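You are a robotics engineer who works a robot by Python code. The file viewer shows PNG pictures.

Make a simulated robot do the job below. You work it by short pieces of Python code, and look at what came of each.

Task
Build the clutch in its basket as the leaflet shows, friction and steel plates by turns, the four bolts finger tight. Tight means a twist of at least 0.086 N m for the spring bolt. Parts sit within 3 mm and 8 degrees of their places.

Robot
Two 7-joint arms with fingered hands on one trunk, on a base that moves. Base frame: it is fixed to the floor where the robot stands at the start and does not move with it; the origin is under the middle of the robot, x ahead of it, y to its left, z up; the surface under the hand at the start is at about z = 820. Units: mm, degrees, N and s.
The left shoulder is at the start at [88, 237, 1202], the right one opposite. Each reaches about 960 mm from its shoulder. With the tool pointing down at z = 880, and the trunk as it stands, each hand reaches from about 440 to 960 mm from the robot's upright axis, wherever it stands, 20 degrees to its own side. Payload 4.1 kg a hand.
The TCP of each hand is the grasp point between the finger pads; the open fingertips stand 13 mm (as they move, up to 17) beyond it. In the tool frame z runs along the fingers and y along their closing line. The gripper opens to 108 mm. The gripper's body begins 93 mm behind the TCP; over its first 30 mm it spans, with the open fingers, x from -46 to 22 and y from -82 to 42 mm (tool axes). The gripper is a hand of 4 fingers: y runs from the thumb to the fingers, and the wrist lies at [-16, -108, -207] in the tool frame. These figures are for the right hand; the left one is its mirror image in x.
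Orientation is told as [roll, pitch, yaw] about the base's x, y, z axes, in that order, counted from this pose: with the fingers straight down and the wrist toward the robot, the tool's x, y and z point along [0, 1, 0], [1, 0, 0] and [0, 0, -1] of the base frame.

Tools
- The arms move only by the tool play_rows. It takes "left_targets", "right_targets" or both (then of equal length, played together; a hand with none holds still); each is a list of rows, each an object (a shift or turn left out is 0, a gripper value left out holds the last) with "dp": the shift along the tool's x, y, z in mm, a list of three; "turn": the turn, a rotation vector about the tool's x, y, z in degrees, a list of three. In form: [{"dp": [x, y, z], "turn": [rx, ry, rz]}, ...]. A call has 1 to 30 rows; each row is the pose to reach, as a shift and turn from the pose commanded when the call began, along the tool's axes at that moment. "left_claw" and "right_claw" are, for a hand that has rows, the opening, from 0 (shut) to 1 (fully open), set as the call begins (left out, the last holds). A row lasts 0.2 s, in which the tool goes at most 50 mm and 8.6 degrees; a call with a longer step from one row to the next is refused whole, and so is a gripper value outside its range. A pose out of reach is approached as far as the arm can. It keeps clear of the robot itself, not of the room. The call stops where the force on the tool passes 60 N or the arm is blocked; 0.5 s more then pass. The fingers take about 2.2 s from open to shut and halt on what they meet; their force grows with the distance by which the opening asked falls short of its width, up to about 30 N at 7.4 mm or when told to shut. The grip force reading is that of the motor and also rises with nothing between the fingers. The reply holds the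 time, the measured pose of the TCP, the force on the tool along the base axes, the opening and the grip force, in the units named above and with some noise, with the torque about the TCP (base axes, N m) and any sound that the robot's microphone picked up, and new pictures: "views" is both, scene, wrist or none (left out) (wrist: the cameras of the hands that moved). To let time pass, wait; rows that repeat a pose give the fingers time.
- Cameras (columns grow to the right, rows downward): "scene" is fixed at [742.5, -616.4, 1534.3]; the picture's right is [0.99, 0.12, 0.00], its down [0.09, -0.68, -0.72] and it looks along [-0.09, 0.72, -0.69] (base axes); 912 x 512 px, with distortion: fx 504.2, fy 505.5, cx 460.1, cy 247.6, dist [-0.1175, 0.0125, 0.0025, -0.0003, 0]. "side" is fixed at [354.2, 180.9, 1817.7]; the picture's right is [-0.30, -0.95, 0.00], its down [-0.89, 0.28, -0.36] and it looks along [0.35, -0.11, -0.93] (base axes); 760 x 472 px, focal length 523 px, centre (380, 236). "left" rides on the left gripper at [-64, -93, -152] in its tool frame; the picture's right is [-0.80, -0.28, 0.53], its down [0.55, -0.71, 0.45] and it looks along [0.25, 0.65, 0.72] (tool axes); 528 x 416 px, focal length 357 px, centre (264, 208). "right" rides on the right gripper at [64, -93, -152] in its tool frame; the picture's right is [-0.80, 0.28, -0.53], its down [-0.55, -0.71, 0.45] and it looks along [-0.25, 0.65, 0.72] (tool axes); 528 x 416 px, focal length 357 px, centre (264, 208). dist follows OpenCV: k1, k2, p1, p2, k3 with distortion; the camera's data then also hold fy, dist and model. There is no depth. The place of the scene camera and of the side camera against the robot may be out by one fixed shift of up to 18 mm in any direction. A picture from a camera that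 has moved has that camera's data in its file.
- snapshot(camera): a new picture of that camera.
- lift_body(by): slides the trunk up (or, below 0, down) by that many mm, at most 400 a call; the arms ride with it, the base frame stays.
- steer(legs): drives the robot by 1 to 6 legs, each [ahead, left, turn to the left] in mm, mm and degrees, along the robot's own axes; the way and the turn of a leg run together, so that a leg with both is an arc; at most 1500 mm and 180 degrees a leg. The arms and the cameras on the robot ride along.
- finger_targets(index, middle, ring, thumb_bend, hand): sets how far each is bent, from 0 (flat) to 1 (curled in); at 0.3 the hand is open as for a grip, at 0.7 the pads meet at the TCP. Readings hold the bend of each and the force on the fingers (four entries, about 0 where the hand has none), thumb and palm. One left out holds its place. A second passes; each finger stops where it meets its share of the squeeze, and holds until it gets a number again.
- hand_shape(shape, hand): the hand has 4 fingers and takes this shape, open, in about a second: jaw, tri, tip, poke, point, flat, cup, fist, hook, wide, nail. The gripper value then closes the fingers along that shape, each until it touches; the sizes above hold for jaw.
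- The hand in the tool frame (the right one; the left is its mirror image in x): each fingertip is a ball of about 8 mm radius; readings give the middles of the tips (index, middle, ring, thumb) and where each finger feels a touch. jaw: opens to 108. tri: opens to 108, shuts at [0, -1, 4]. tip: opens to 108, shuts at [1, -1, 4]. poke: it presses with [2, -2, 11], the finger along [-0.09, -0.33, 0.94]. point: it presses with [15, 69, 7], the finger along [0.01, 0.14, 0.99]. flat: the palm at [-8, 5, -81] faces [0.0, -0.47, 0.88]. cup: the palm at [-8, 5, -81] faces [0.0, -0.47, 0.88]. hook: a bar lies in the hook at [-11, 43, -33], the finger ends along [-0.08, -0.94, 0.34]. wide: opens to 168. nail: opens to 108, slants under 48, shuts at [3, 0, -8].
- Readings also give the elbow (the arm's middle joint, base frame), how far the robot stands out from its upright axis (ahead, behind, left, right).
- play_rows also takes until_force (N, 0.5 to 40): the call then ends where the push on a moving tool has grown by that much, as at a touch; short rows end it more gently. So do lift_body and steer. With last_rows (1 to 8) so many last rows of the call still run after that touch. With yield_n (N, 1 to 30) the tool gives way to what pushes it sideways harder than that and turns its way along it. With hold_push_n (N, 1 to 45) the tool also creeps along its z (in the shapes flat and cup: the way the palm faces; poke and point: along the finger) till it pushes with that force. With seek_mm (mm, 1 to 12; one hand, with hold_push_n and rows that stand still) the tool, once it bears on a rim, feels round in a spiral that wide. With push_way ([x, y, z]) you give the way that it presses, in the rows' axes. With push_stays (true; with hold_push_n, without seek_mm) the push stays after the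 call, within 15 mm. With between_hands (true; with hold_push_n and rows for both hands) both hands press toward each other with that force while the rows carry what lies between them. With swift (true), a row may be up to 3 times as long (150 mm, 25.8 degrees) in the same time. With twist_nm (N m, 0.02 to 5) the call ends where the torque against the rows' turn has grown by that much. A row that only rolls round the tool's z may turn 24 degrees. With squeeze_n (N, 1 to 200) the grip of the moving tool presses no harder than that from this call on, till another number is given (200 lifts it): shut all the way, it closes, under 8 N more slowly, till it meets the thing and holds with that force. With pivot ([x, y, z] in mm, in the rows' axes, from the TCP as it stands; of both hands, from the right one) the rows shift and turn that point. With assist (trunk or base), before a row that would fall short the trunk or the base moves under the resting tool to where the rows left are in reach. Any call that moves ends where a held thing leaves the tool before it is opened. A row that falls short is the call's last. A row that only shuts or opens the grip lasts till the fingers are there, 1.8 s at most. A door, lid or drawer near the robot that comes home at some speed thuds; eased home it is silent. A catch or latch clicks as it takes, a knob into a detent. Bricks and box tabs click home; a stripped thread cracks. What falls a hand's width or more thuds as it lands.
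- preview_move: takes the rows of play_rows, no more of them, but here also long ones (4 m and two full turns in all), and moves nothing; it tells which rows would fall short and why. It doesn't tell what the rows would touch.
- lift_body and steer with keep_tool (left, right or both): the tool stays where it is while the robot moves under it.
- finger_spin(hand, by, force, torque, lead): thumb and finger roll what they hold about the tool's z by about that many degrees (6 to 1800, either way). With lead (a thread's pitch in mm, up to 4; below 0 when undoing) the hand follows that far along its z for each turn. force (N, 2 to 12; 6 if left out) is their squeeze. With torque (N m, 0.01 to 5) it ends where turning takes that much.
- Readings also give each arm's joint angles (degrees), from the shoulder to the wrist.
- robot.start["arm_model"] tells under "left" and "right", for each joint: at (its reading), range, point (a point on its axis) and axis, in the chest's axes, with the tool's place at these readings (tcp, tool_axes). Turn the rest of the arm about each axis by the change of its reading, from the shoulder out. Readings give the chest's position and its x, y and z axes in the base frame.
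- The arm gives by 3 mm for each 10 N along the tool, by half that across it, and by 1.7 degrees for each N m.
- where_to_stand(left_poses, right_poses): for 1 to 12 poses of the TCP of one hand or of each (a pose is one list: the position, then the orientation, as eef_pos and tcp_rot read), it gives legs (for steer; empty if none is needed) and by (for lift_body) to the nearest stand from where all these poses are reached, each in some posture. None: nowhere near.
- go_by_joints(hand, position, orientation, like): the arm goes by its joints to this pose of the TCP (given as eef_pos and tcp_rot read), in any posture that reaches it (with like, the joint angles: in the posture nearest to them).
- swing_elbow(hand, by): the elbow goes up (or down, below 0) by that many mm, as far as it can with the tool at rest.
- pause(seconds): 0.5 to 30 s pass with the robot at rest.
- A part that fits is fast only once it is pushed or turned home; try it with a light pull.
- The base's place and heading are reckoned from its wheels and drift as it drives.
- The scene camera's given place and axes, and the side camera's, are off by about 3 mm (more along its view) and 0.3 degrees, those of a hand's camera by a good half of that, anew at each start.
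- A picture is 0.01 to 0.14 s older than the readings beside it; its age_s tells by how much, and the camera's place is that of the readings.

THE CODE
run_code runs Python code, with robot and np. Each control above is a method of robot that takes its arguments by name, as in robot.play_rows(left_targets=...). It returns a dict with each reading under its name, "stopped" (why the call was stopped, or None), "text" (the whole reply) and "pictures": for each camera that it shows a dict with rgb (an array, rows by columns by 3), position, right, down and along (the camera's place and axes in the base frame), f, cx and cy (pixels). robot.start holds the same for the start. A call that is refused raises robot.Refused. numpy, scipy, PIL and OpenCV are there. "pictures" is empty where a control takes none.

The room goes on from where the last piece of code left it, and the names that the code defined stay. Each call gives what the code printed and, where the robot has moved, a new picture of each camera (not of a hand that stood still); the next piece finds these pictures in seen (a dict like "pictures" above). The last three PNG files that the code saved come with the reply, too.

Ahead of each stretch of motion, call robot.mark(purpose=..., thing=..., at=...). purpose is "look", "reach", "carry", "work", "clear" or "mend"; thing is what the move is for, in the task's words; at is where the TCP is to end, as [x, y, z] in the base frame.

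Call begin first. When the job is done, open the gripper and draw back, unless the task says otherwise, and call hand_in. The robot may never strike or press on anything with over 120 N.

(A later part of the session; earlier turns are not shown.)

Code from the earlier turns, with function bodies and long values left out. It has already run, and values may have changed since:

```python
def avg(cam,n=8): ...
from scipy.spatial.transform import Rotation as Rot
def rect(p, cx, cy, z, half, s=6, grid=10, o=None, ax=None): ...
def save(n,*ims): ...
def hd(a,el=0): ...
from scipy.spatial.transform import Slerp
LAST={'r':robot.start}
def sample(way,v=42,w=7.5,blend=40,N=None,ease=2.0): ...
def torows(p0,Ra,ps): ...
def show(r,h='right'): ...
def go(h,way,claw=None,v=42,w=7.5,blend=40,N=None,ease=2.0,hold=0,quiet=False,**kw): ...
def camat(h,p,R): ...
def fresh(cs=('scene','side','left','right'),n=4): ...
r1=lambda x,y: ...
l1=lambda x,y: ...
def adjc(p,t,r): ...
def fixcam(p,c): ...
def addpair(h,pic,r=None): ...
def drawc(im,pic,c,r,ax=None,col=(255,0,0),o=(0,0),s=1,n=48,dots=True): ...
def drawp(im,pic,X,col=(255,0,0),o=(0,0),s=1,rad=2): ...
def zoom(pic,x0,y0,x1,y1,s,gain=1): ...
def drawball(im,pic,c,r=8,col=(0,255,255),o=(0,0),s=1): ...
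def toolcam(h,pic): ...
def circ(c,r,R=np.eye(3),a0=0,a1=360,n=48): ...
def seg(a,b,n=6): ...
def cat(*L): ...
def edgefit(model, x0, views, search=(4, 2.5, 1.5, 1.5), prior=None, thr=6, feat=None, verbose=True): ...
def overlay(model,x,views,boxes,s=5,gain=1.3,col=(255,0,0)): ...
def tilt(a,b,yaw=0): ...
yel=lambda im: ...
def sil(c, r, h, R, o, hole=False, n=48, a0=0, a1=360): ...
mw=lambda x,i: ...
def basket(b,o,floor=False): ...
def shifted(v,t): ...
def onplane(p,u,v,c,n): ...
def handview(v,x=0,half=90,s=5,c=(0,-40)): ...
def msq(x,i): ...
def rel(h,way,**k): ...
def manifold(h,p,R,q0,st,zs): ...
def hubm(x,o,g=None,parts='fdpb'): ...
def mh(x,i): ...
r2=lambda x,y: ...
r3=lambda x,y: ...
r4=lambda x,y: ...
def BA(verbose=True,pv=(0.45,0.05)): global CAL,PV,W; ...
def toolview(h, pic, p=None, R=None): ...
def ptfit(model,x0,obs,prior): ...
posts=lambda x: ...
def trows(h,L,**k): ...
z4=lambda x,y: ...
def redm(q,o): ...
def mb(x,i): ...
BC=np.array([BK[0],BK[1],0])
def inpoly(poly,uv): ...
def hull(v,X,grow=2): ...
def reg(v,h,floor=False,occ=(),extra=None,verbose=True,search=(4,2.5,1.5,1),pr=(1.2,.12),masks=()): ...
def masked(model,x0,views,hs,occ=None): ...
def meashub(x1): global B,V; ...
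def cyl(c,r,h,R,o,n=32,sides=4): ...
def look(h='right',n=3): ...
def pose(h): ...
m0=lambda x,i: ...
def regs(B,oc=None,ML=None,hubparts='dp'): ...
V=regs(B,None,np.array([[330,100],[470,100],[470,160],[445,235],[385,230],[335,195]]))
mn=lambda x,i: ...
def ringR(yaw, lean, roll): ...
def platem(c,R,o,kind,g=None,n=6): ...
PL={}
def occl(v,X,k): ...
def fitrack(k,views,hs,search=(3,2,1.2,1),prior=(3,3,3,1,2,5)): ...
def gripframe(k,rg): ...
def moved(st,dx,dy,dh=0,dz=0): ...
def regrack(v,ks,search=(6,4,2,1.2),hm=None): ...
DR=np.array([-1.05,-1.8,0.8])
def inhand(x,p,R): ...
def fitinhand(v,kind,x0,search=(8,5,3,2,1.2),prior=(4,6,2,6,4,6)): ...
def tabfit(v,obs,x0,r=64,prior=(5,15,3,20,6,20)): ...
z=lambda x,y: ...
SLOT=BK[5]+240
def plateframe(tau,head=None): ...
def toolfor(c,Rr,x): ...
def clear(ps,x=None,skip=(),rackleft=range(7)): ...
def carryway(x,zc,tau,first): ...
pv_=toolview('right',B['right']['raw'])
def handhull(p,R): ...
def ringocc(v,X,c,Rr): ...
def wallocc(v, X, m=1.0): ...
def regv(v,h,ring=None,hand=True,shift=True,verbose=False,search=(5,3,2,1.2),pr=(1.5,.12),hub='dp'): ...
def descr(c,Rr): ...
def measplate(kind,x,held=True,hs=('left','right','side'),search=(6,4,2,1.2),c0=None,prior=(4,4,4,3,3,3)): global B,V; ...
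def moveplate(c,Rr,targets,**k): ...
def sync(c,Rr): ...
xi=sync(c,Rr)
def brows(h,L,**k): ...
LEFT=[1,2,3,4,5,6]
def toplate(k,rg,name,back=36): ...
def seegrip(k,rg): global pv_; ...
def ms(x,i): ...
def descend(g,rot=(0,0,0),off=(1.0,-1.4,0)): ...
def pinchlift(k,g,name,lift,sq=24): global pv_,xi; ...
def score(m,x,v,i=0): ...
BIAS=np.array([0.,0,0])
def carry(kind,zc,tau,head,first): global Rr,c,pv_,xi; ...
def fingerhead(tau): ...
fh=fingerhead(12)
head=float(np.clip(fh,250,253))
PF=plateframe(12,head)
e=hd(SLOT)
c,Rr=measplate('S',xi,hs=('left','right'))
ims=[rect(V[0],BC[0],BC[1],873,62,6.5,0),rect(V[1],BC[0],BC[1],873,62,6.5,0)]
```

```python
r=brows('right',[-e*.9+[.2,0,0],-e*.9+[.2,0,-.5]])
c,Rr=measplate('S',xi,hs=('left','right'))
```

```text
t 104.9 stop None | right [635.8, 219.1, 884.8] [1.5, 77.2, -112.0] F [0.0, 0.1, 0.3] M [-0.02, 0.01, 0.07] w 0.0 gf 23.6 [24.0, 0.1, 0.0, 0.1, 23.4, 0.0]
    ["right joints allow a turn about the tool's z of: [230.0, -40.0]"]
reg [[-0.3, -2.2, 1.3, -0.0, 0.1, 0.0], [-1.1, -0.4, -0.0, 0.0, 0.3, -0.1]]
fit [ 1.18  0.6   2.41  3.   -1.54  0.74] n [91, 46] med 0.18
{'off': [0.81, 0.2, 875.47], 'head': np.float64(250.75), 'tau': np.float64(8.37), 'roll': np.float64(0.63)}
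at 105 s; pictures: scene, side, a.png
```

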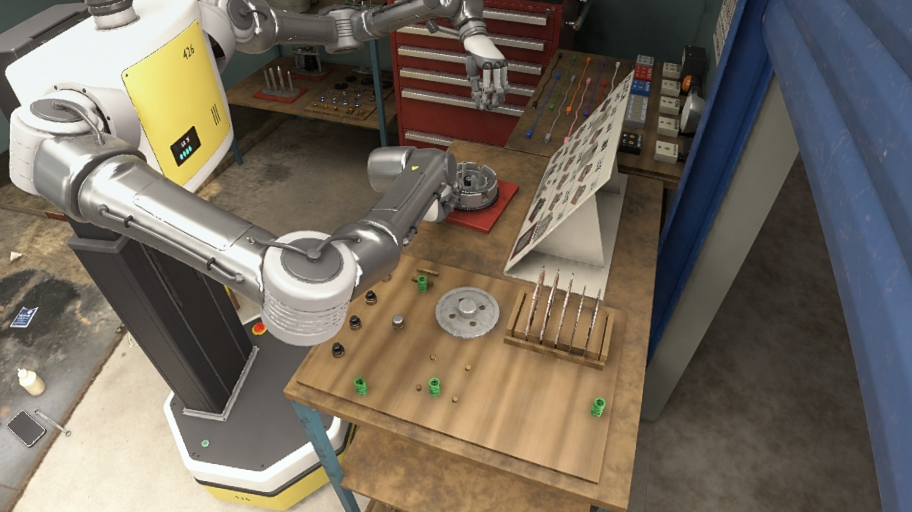

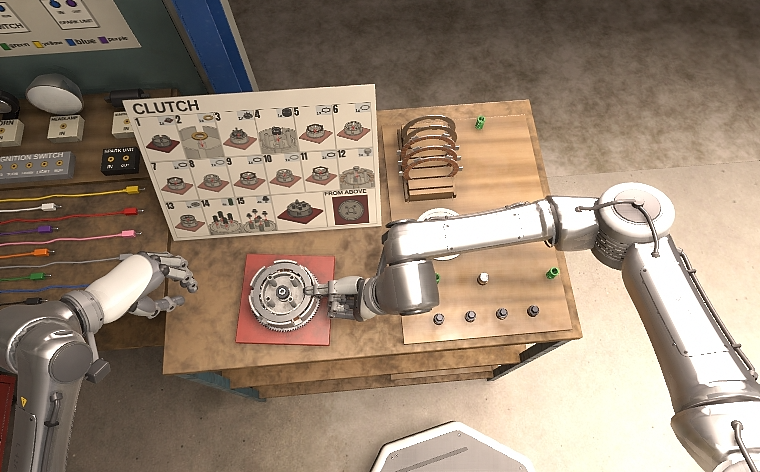

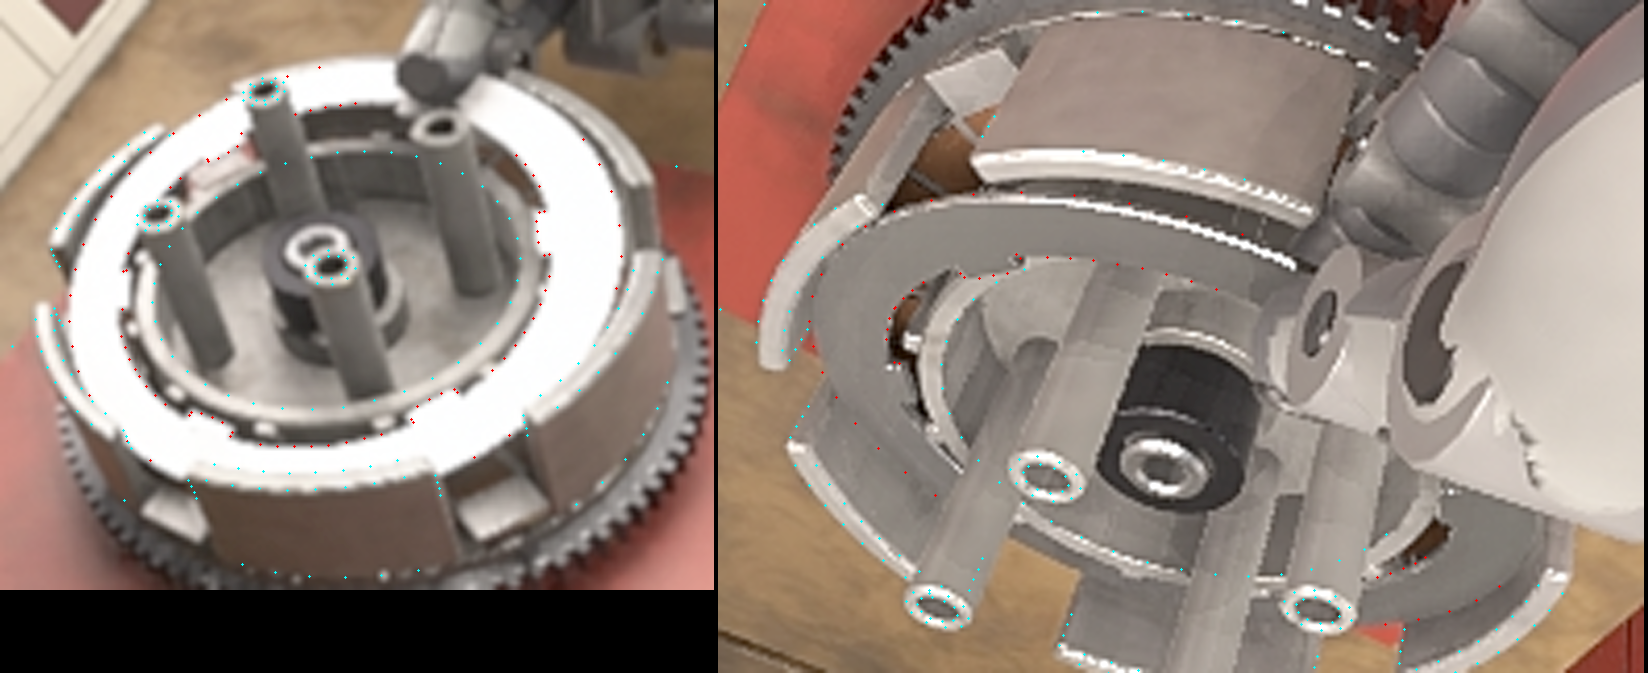

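```python
def release(kind,name,zflat,fix=np.zeros(3),up=2.0,head=None):
    global c,Rr
    e=hd(SLOT); u=np.array([0,0,up]); fix=np.array(fix,float); L=24 if kind=='F' else 28
    robot.mark(purpose='clear',thing=name,at=(pose('right')[0]+e*L).round(1).tolist())
    r=brows('right',[fix,fix+u*.5,fix+u,fix+2*e+u,fix+5*e+u*.8,fix+9*e+u*.3,fix+15*e,fix+L*e+[0,0,3]],claw=0.055 if kind=='F' else 0.04); print(r['right_fingertips'])
    c,Rr=measplate(kind,None,held=False,hs=('left','right'),c0=(BC+[0,0,zflat],plateframe(0,head)),search=(3,2,1.2),prior=(2,2,2,1,1,3))
release('S','steel plate 1',860.6,fix=[-.6,.2,0])
```

```text
t 107.6 stop None | right [625.4, 192.8, 888.3] [1.4, 77.1, -112.2] F [-0.8, -0.6, 0.0] M [0.02, 0.01, -0.01] w 4.1 gf 0.0 [0.0, 0.0, 0.0, 0.0, 0.1, 0.0]
    ["right joints allow a turn about the tool's z of: [240.0, -40.0]"]
[[1.0, 10.0, 3.7], [-8.9, -3.6, -57.5], [-26.6, -5.8, -64.7], [0.1, -10.2, 2.8]]
reg [[-0.4, -2.0, 0.6, -0.1, -0.0, -0.0], [-1.1, -0.8, -0.9, 0.4, 0.2, 0.0]]
fit [ 0.3   0.34  0.21  0.31  0.2  -0.21] n [62, 19] med 0.19
{'off': [0.3, 0.34, 860.81], 'head': np.float64(250.33), 'tau': np.float64(-0.22), 'roll': np.float64(-0.29)}
at 108 s; pictures: scene, right, side, a.png
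```

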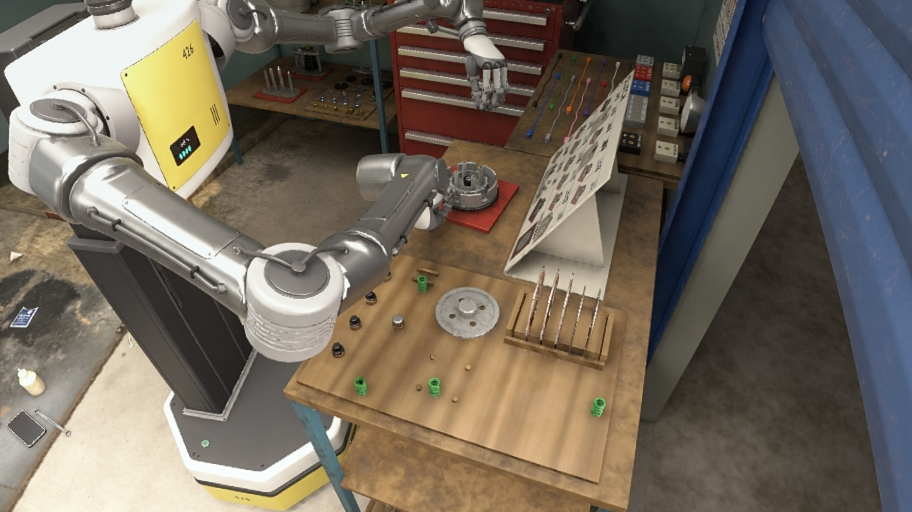

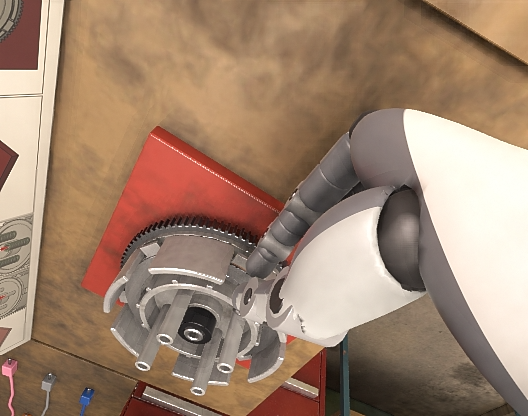

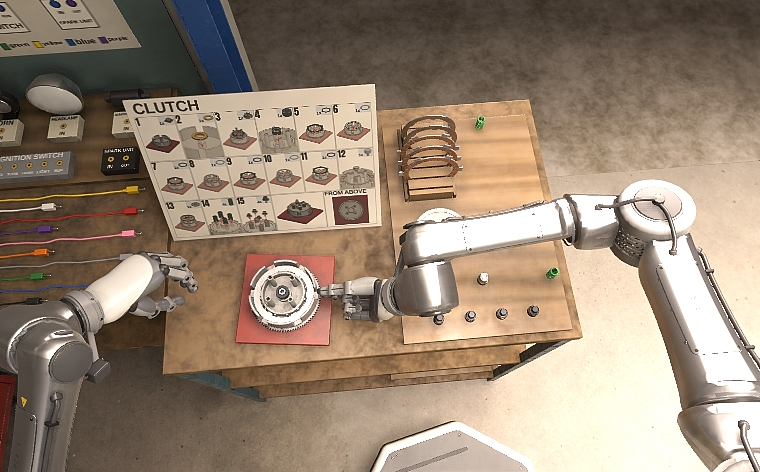

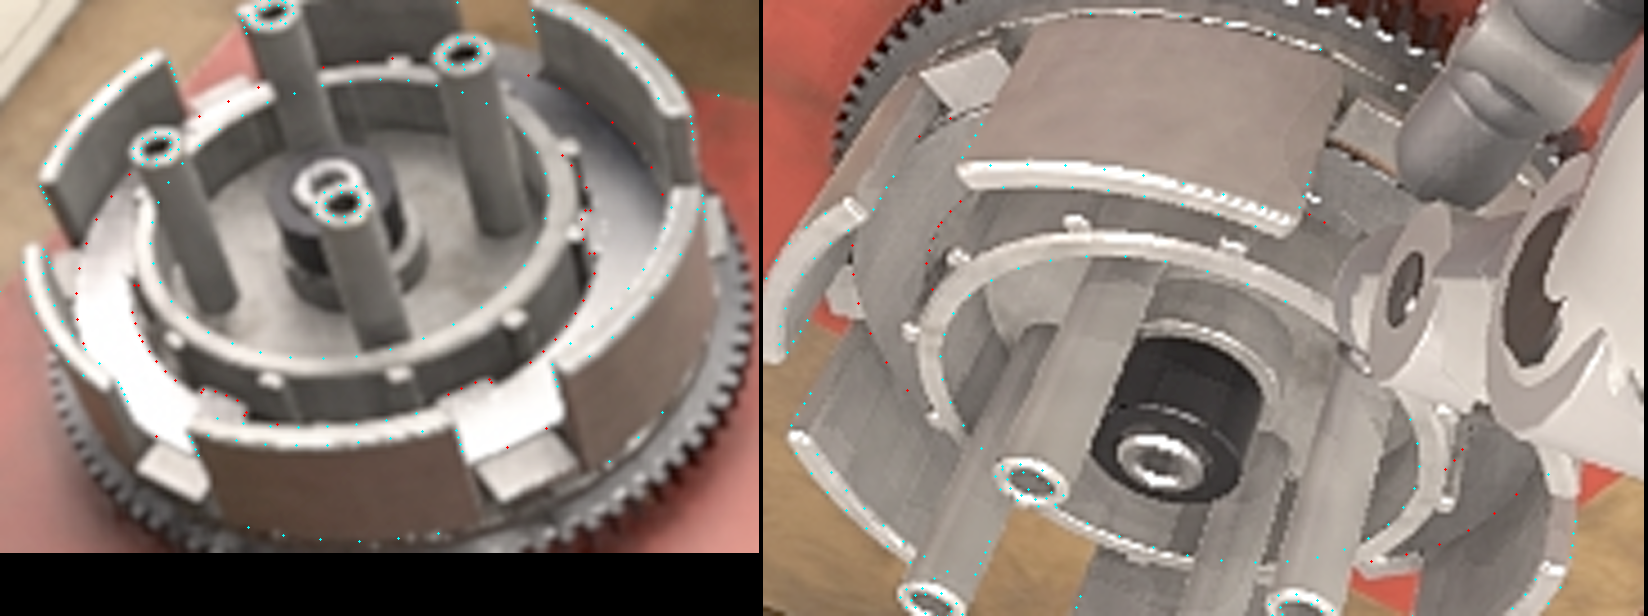

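```python
def seegrip(k,rg):
    global pv_
    pg,Rg=gripframe(k,rg); pv_=look(); p,R=pose('right'); v=shifted(pv_,-DR)
    xr,m=regrack(v,[k]+[j for j in LEFT if j!=k]); c0=PL[k][:3]; pg2=Rot.from_rotvec(np.radians(xr[3:])).apply(pg-c0)+c0+xr[:3]
    g=R.T@(pg2+DR-p); print('grip point in tool',g, 'rot',np.degrees(Rot.from_matrix(R.T@Rg).as_rotvec()))
    im=overlay(m,xr,[v],[(70,150,330,416)],4)[0]
    for t in np.array(LAST['r']['right_fingertips'])[[0,3]]: drawball(im,pv_,p+R@t,7,o=(70,150),s=4)
    save('a.png',im); return g
g=toplate(1,59,'friction plate 2')
```

```text
16 {'hand-leaflet': 106, 'hand-rack': 31, 'hand-table': 51, 'hand-lefthand': 187, 'hand-posts': 55}
every row is in reach
t 111.7 stop None | right [791.5, -121.7, 974.0] [30.1, -0.2, -12.7] F [-0.4, -1.2, -0.2] M [0.01, 0.04, 0.04] w 6.5 gf 0.0 [0.0, 0.0, 0.0, 0.1, 0.0, 0.0]
    ["right joints allow a turn about the tool's z of: [360.0, -10.0]"]
[[1.0, 10.5, 4.3], [-8.7, -3.8, -50.9], [-27.0, -8.1, -60.2], [-0.2, -12.5, 3.1]] [84.6, 66.1, -91.6, 92.8, -110.6, 31.5, -95.8] [441.0, -432.6, 1271.8]
fit [ 0.72  0.84 -0.02  0.02 -0.04  0.17] n [219] med 0.21
grip point in tool [-0.2718103   0.34570576 36.77638971] rot [-0.10325718 -0.17982774  0.10088597]
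at 112 s; pictures: scene, right, side, a.png
```

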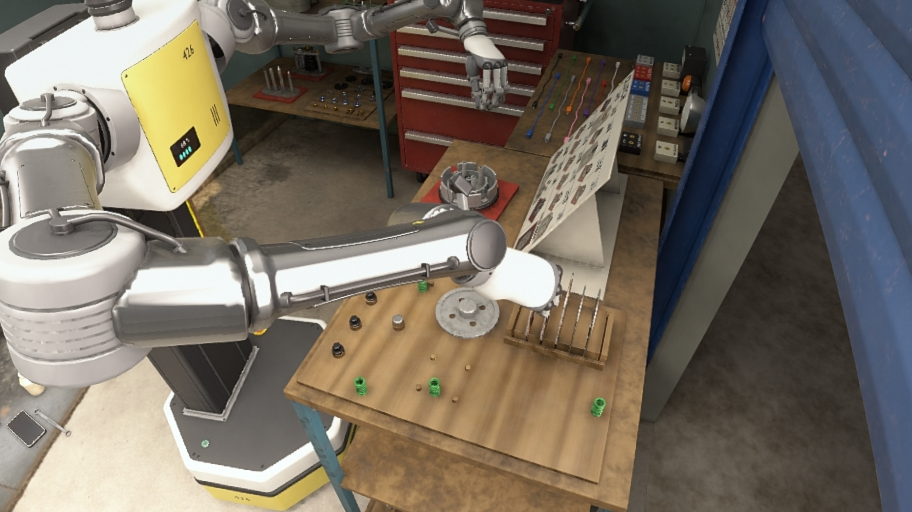

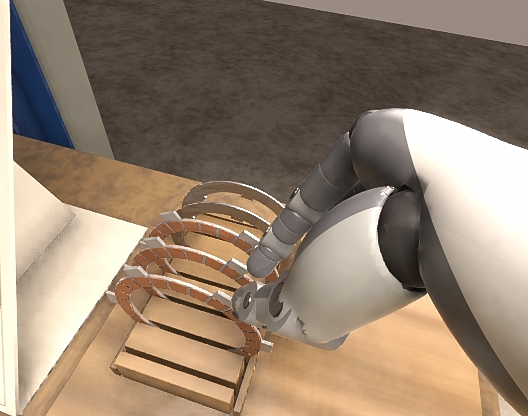

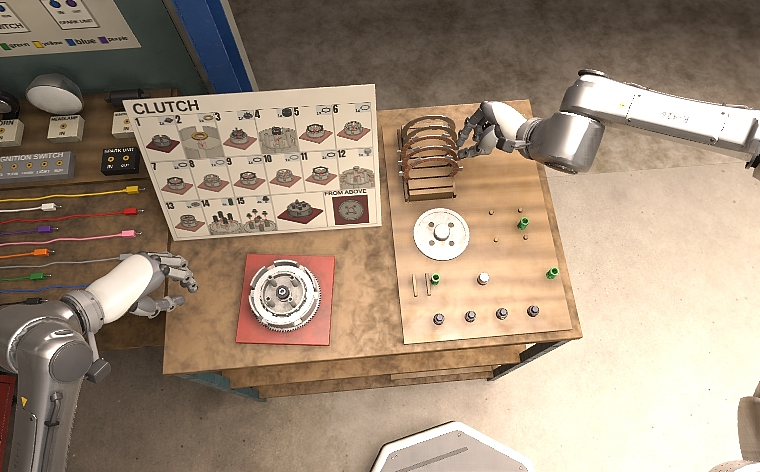

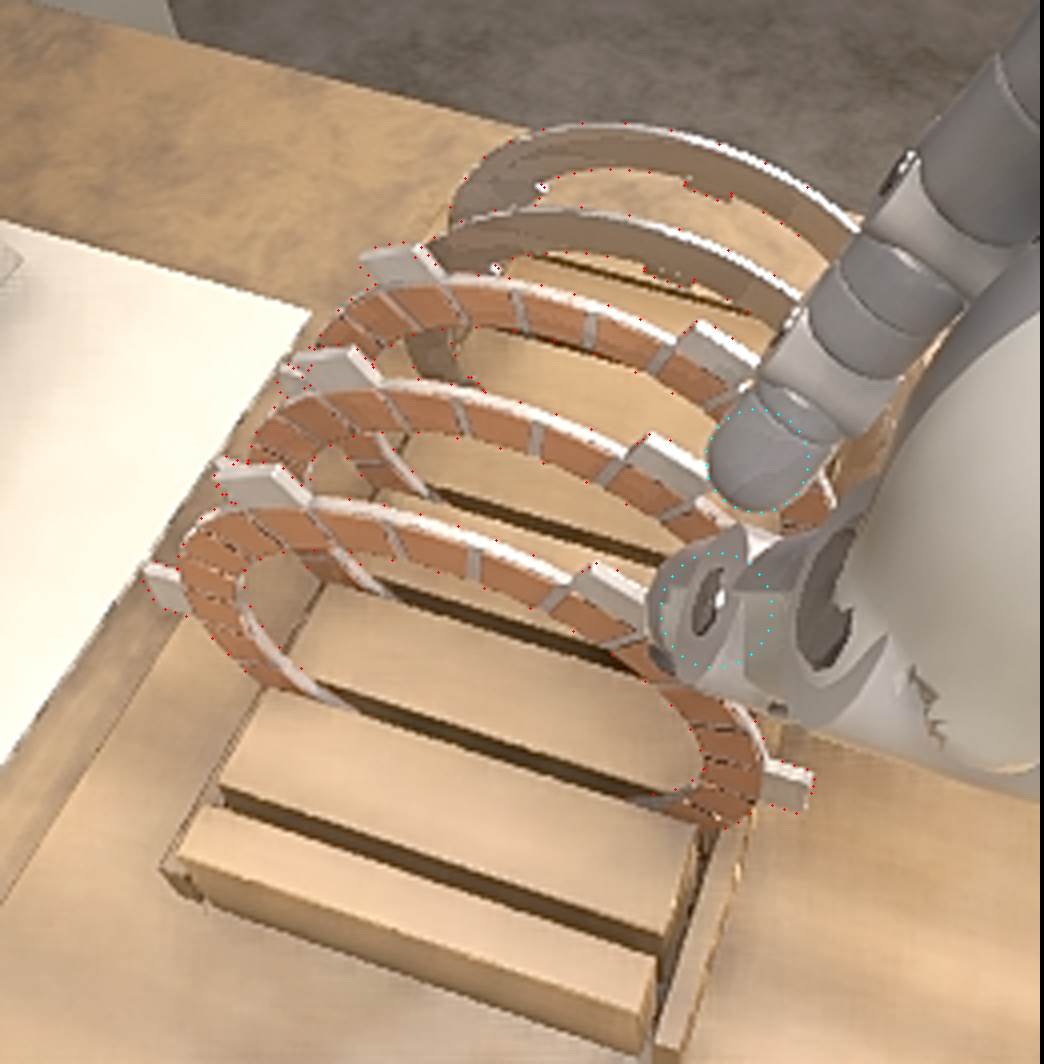

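```python
r=descend(g,off=(1.0,-0.8,0)); g=seegrip(1,59)
assert np.abs(g-[1,-.8,0]).max()<2 and max(r['right_finger forces'])<2
pinchlift(1,g,'friction plate 2',45)
```

```text
t 113.2 stop None | right [798.3, -102.6, 940.4] [30.1, -0.2, -12.7] F [0.6, 0.5, -1.0] M [0.0, -0.04, 0.0] w 6.5 gf 0.0 [0.2, 0.2, 0.0, 0.0, 0.0, 0.1]
    ["right joints allow a turn about the tool's z of: [170.0, -20.0]"]
fit [ 0.37  1.27  0.37  0.28 -0.18  0.31] n [162] med 0.3
grip point in tool [ 0.15811233 -1.49108213 -2.18260428] rot [-0.2036716  -0.2069887   0.10200095]
Traceback (most recent call last):
  File "code80", line 3, in <module>
    assert np.abs(g-[1,-.8,0]).max()<2 and max(r['right_finger forces'])<2
           ^^^^^^^^^^^^^^^^^^^^^^^^^^^^^^^^^^^^^^^^^^^^^^^^^^^^^^^^^^^^^^^
AssertionError
at 113 s; pictures: scene, right, side, a.png
```

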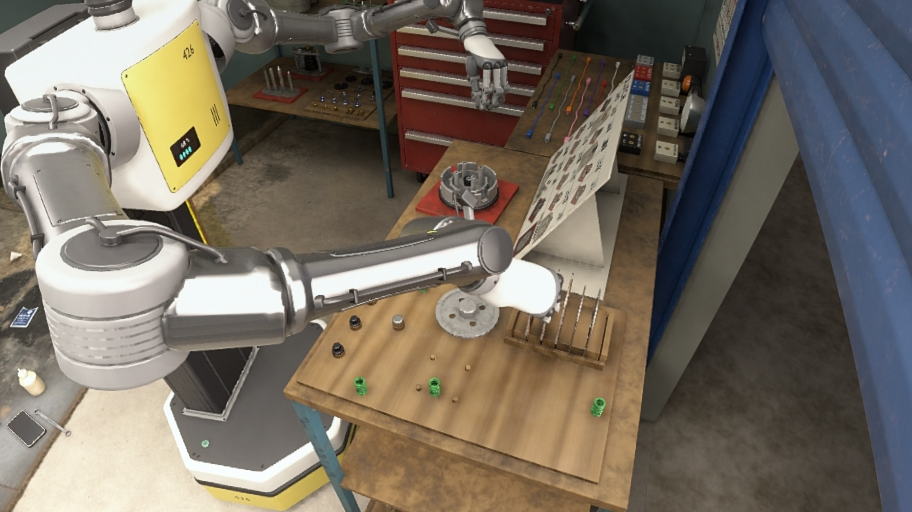

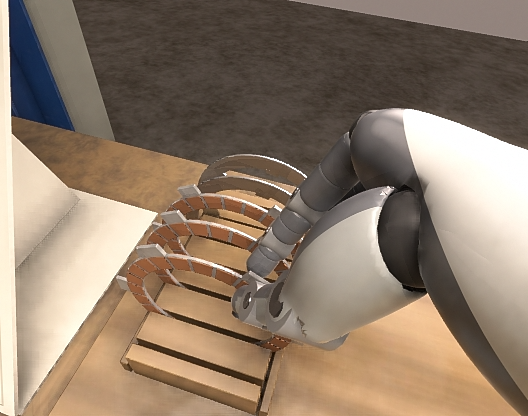

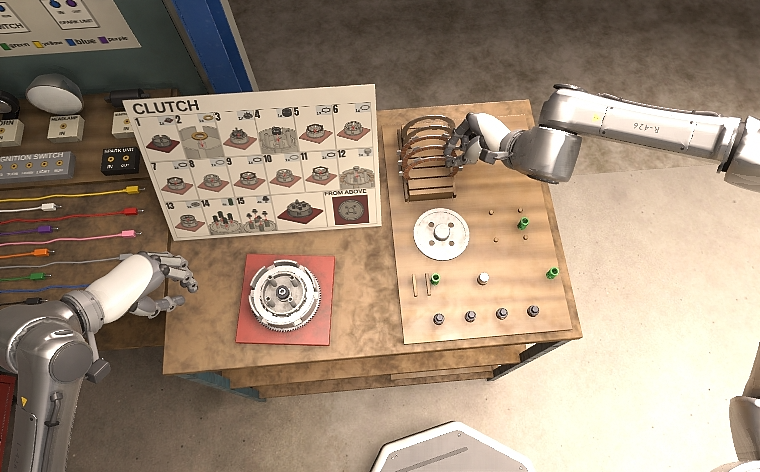

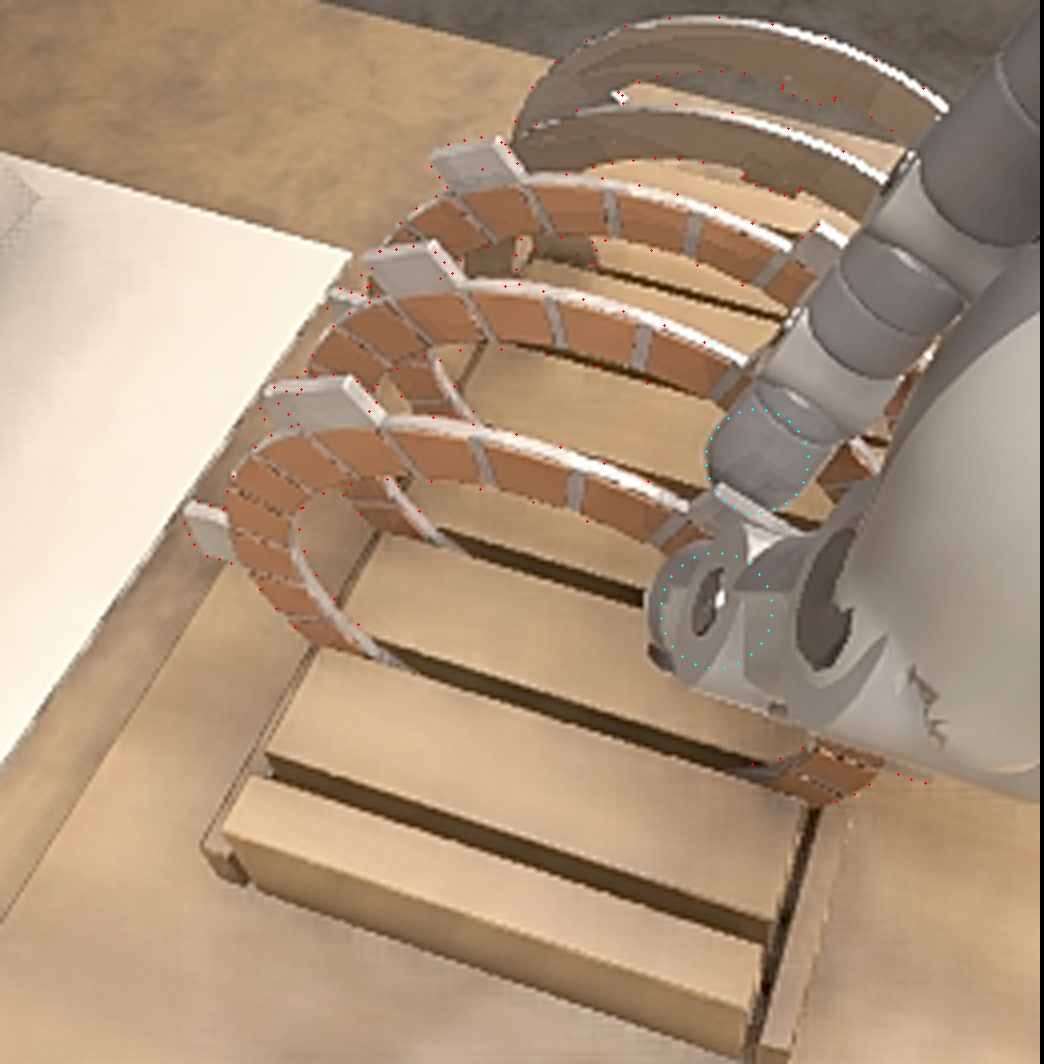

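```python
pinchlift(1,g*[1,1,.4],'friction plate 2',45)
```

```text
t 114.5 stop None | right [796.6, -104.3, 940.5] [30.1, -0.3, -12.7] F [0.1, -0.7, -0.2] M [-0.01, 0.01, 0.0] w 0.1 gf 24.2 [22.7, 0.1, 0.1, 0.0, 22.4, 0.0]
    ["right joints allow a turn about the tool's z of: [170.0, -20.0]"]
[[1.4, 5.5, 4.3], [-9.3, -3.4, -57.4], [-27.1, -6.7, -66.0], [0.6, -6.1, 2.9]]
t 116.0 stop None | right [798.1, -104.4, 985.4] [30.1, -0.2, -12.8] F [-0.4, -0.4, 0.2] M [-0.04, 0.01, 0.0] w 0.1 gf 24.0 [22.6, 0.0, 0.1, 0.0, 22.4, 0.1]
    ["right joints allow a turn about the tool's z of: [360.0, -20.0]"]
[[1.4, 5.5, 4.3], [-8.4, -1.2, -62.5], [-26.6, -5.4, -70.9], [0.6, -6.1, 2.9]]
in hand [-2.46 -3.72 62.13  3.85 -3.16  0.08] 33.69006443055276
at 116 s; pictures: scene, right, side, a.png
```

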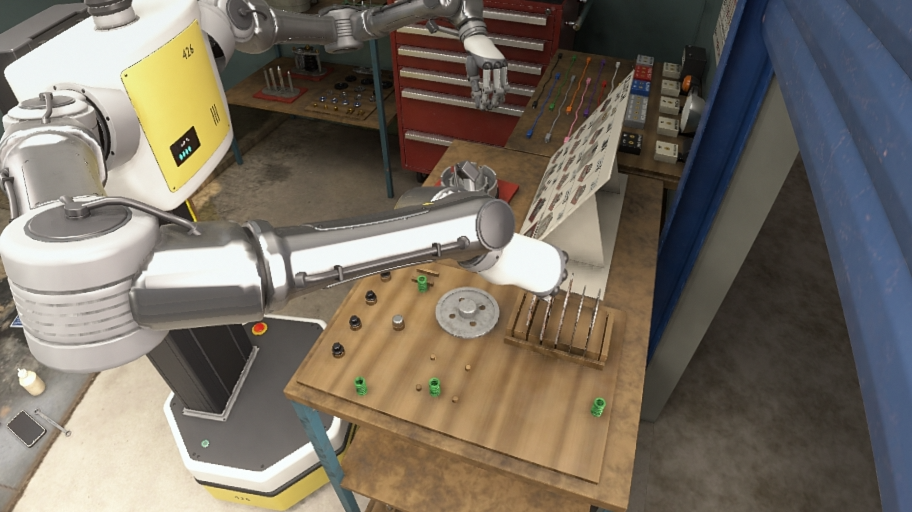

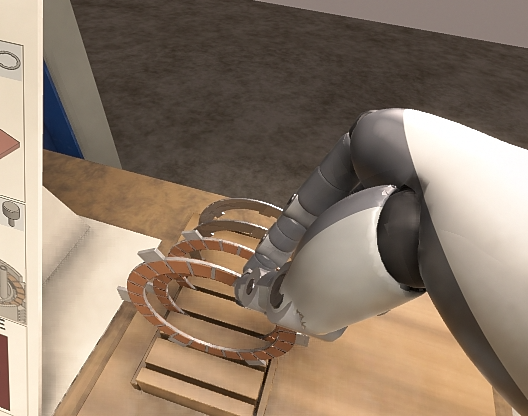

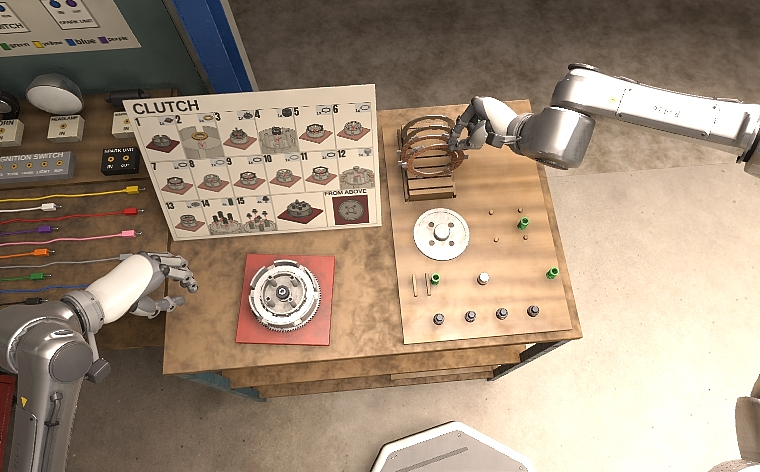

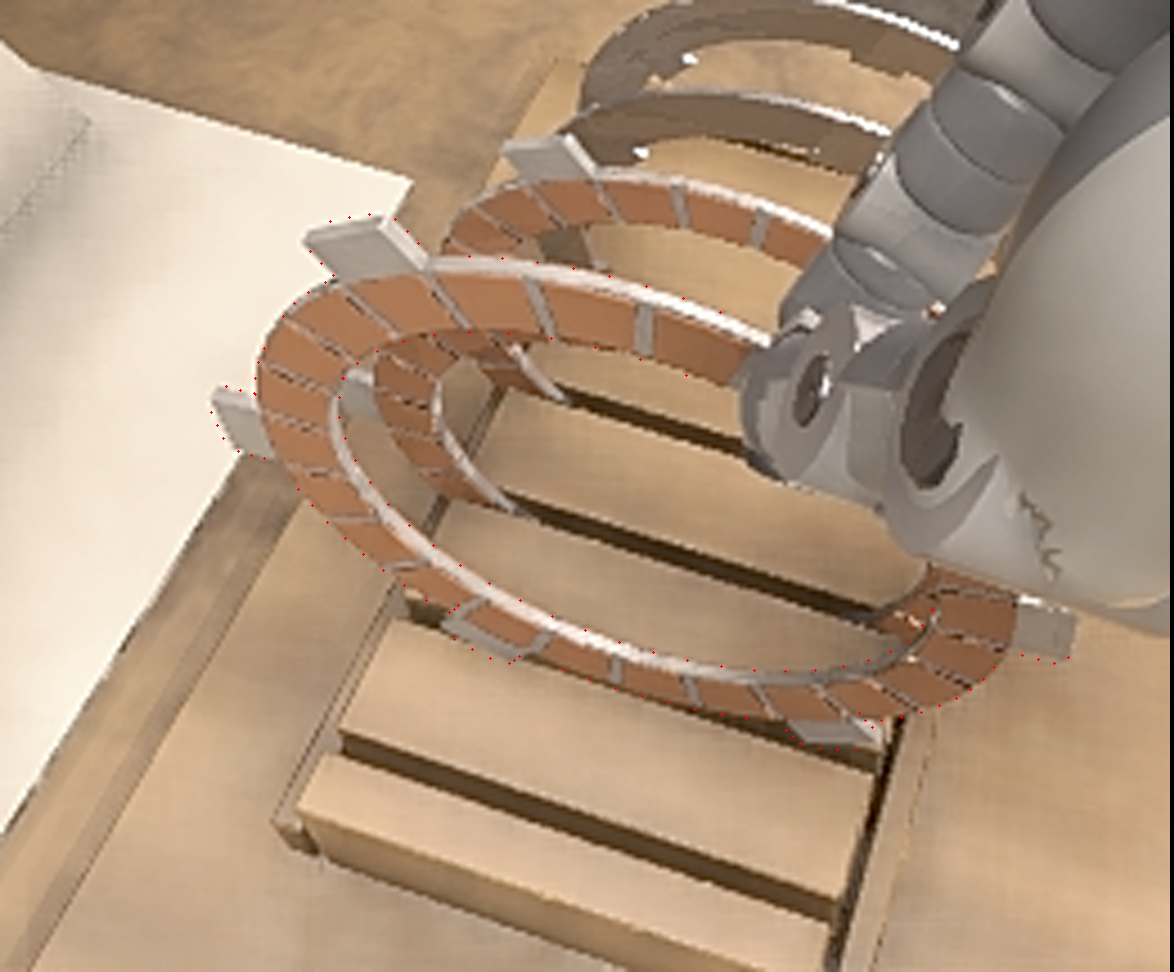

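```python
BIAS=np.array([0,2.2,1.5])
carry('F',893,7.5,SLOT,[728,-98,1002])
```

```text
19 {'hand-leaflet': 98, 'hand-rack': 43, 'hand-table': 49, 'hand-lefthand': 158, 'hand-posts': 30, 'ring-leaflet': 48, 'ring-rack': 43, 'ring-table': 12, 'ring-lefthand': 69, 'ring-posts': 21}
every row is in reach
t 121.3 stop None | right [630.7, 210.7, 904.7] [3.4, 78.7, -108.8] F [0.1, 0.5, -0.5] M [0.0, 0.01, 0.01] w 0.1 gf 24.0 [22.9, 0.1, 0.1, 0.0, 22.6, 0.0]
    ["right joints allow a turn about the tool's z of: [230.0, -40.0]"]
[522.3, -278.9, 1116.3]
fit [-0.39 -2.57 62.16  2.72 -2.1  -0.74] n [103] med 0.22
reg [[-0.0, -2.4, -0.5, -0.2, -0.0, -0.0], [-0.3, -0.4, -1.8, 0.1, 0.2, 0.1]]
fit [-0.83 -2.02 -0.14 -0.09 -0.09 -0.42] n [113, 100] med 0.26
{'off': [-1.38, -1.69, 894.42], 'head': np.float64(249.38), 'tau': np.float64(8.65), 'roll': np.float64(0.94)}
at 121 s; pictures: scene, right, side, a.png
```

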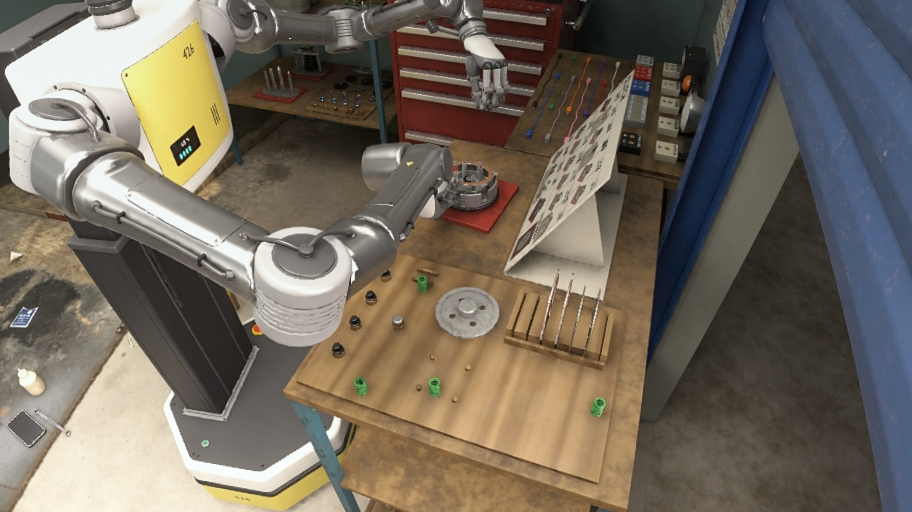

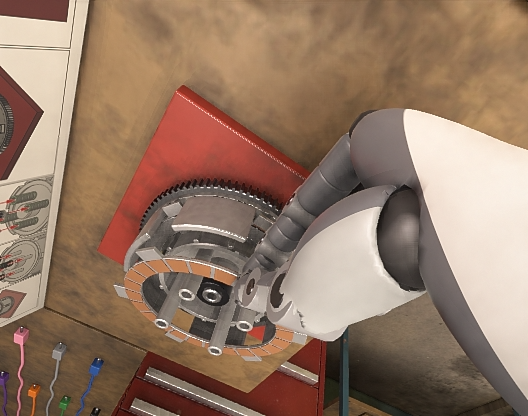

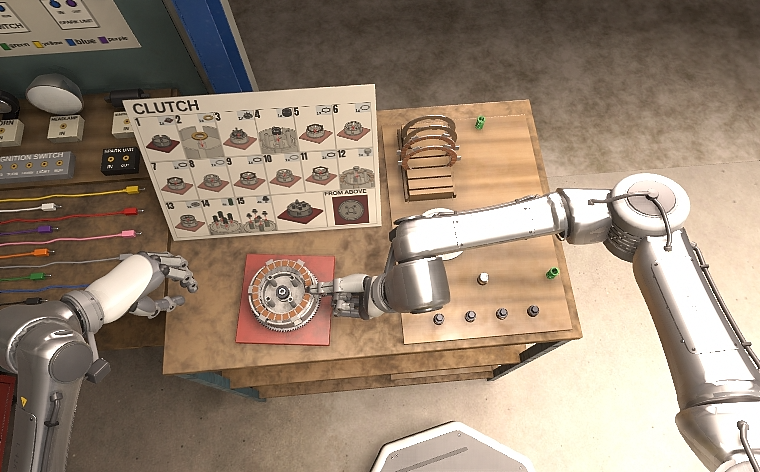

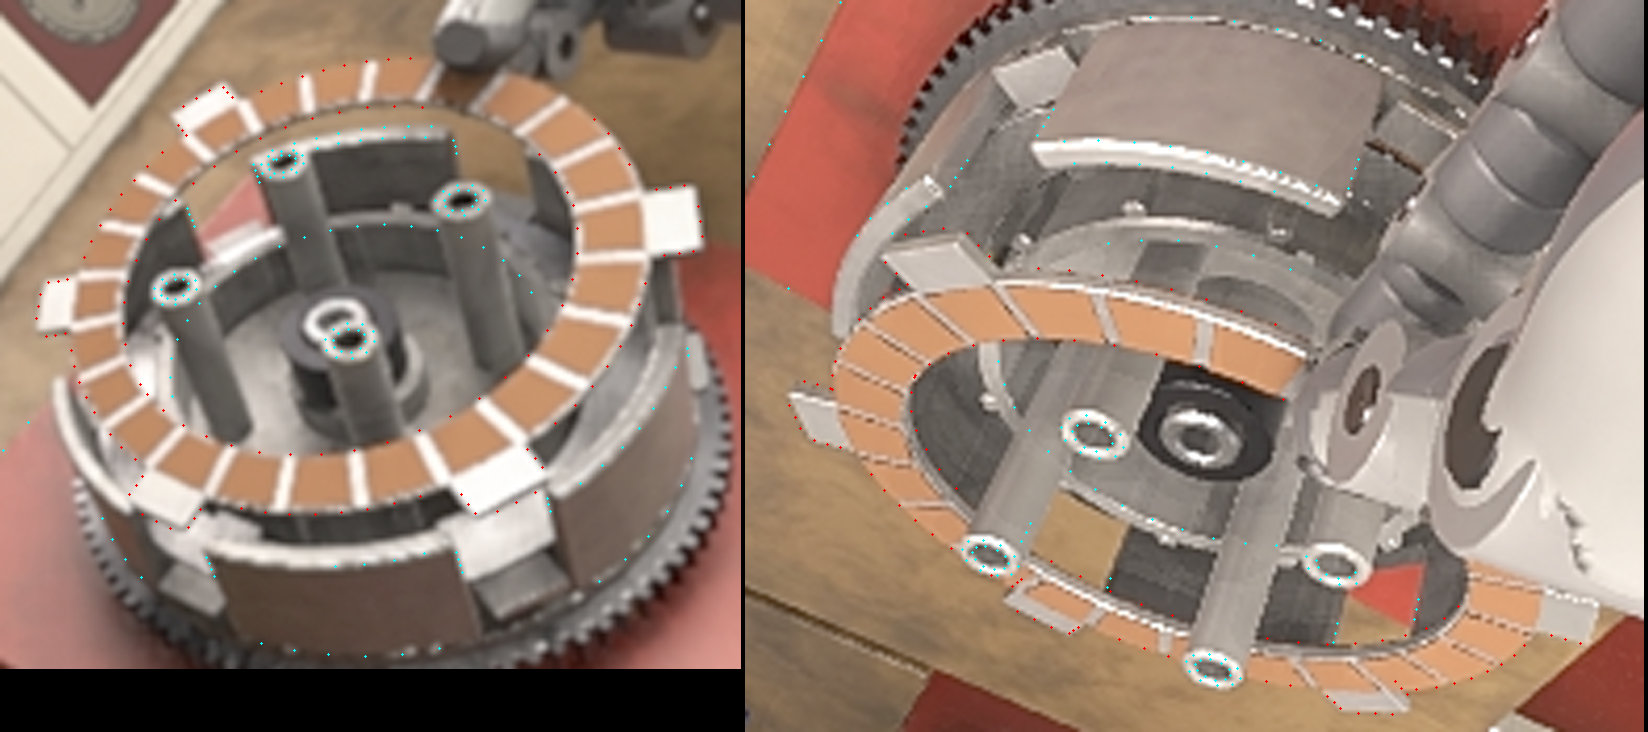

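```python
def lower(kind,zc,tau,head,inward=0.4):
    global c,Rr,xi
    PF=plateframe(tau,head); o=BC-hd(SLOT)*inward+[-.1,.15,0]
    r=moveplate(c,Rr,[(o+[0,0,c[2]-2.5],PF),(o+[0,0,zc],PF)],v=4.5,blend=1,ease=1,until_force=2.5)
    c,Rr=measplate(kind,xi,hs=('left','right')); xi=sync(c,Rr)
lower('F',871,7.5,SLOT)
```

```text
t 123.2 stop None | right [634.0, 213.6, 878.9] [-3.3, 79.7, -114.7] F [0.0, -1.5, 0.1] M [-0.06, 0.0, 0.02] w 0.1 gf 24.0 [22.3, 0.1, 0.0, 0.0, 22.1, 0.1]
    ["right joints allow a turn about the tool's z of: [230.0, -40.0]"]
reg [[-0.8, -2.3, 0.3, -0.1, -0.1, 0.0], [-1.8, -1.8, -1.7, 0.2, 0.2, 0.0]]
fit [-1.48 -0.64  0.49 -0.14 -0.28  0.41] n [81, 52] med 0.19
{'off': [0.01, 1.58, 870.21], 'head': np.float64(250.66), 'tau': np.float64(7.65), 'roll': np.float64(0.18)}
at 123 s; pictures: scene, right, side, a.png
```

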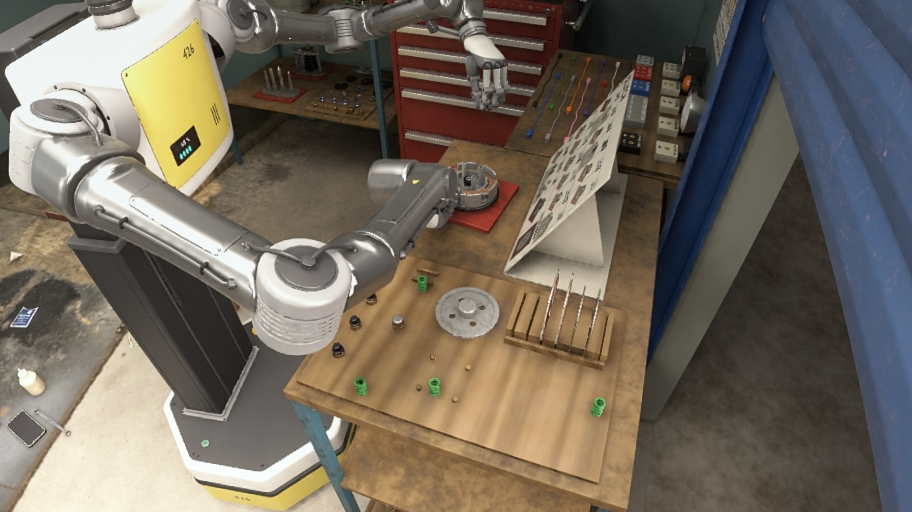

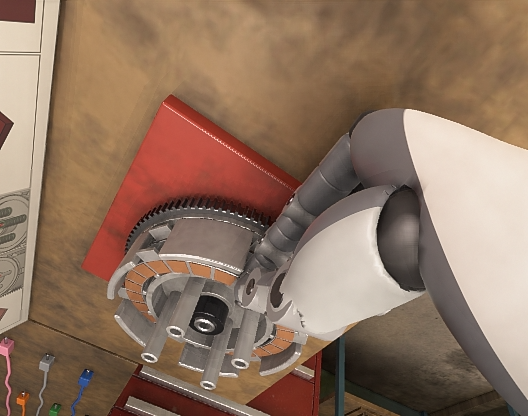

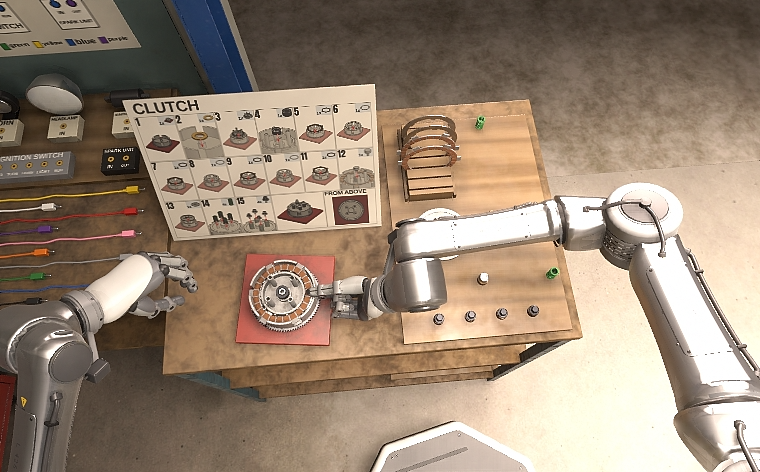

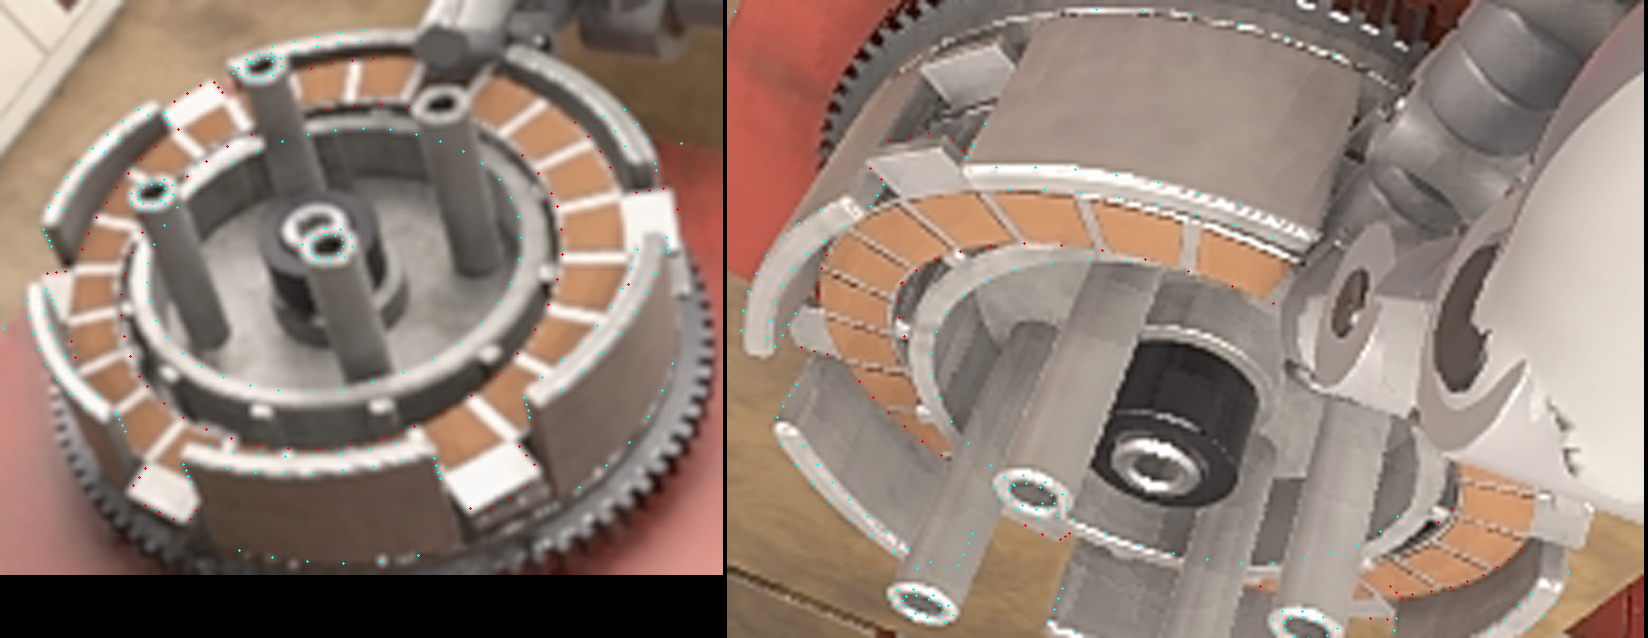

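```python
release('F','friction plate 2',863.0,fix=[0,-1.4,0],up=2.0)
```

```text
t 125.3 stop None | right [625.4, 187.2, 882.1] [-3.0, 79.9, -114.5] F [-0.8, -0.7, -0.2] M [-0.01, 0.0, 0.04] w 8.3 gf 0.0 [0.1, 0.1, 0.1, 0.1, 0.1, 0.0]
    ["right joints allow a turn about the tool's z of: [240.0, -40.0]"]
[[0.6, 11.7, 4.7], [-9.7, -3.9, -51.0], [-27.1, -8.2, -60.4], [0.5, -12.2, 2.5]]
reg [[-0.7, -1.9, 0.1, -0.2, -0.1, -0.0], [-0.9, -1.0, -1.6, 0.3, 0.2, -0.0]]
fit [ 0.06  0.03 -0.09  0.25 -0.01 -0.62] n [78, 46] med 0.18
{'off': [0.06, 0.03, 862.91], 'head': np.float64(249.92), 'tau': np.float64(-0.24), 'roll': np.float64(-0.07)}
at 125 s; pictures: scene, right, side, a.png
```

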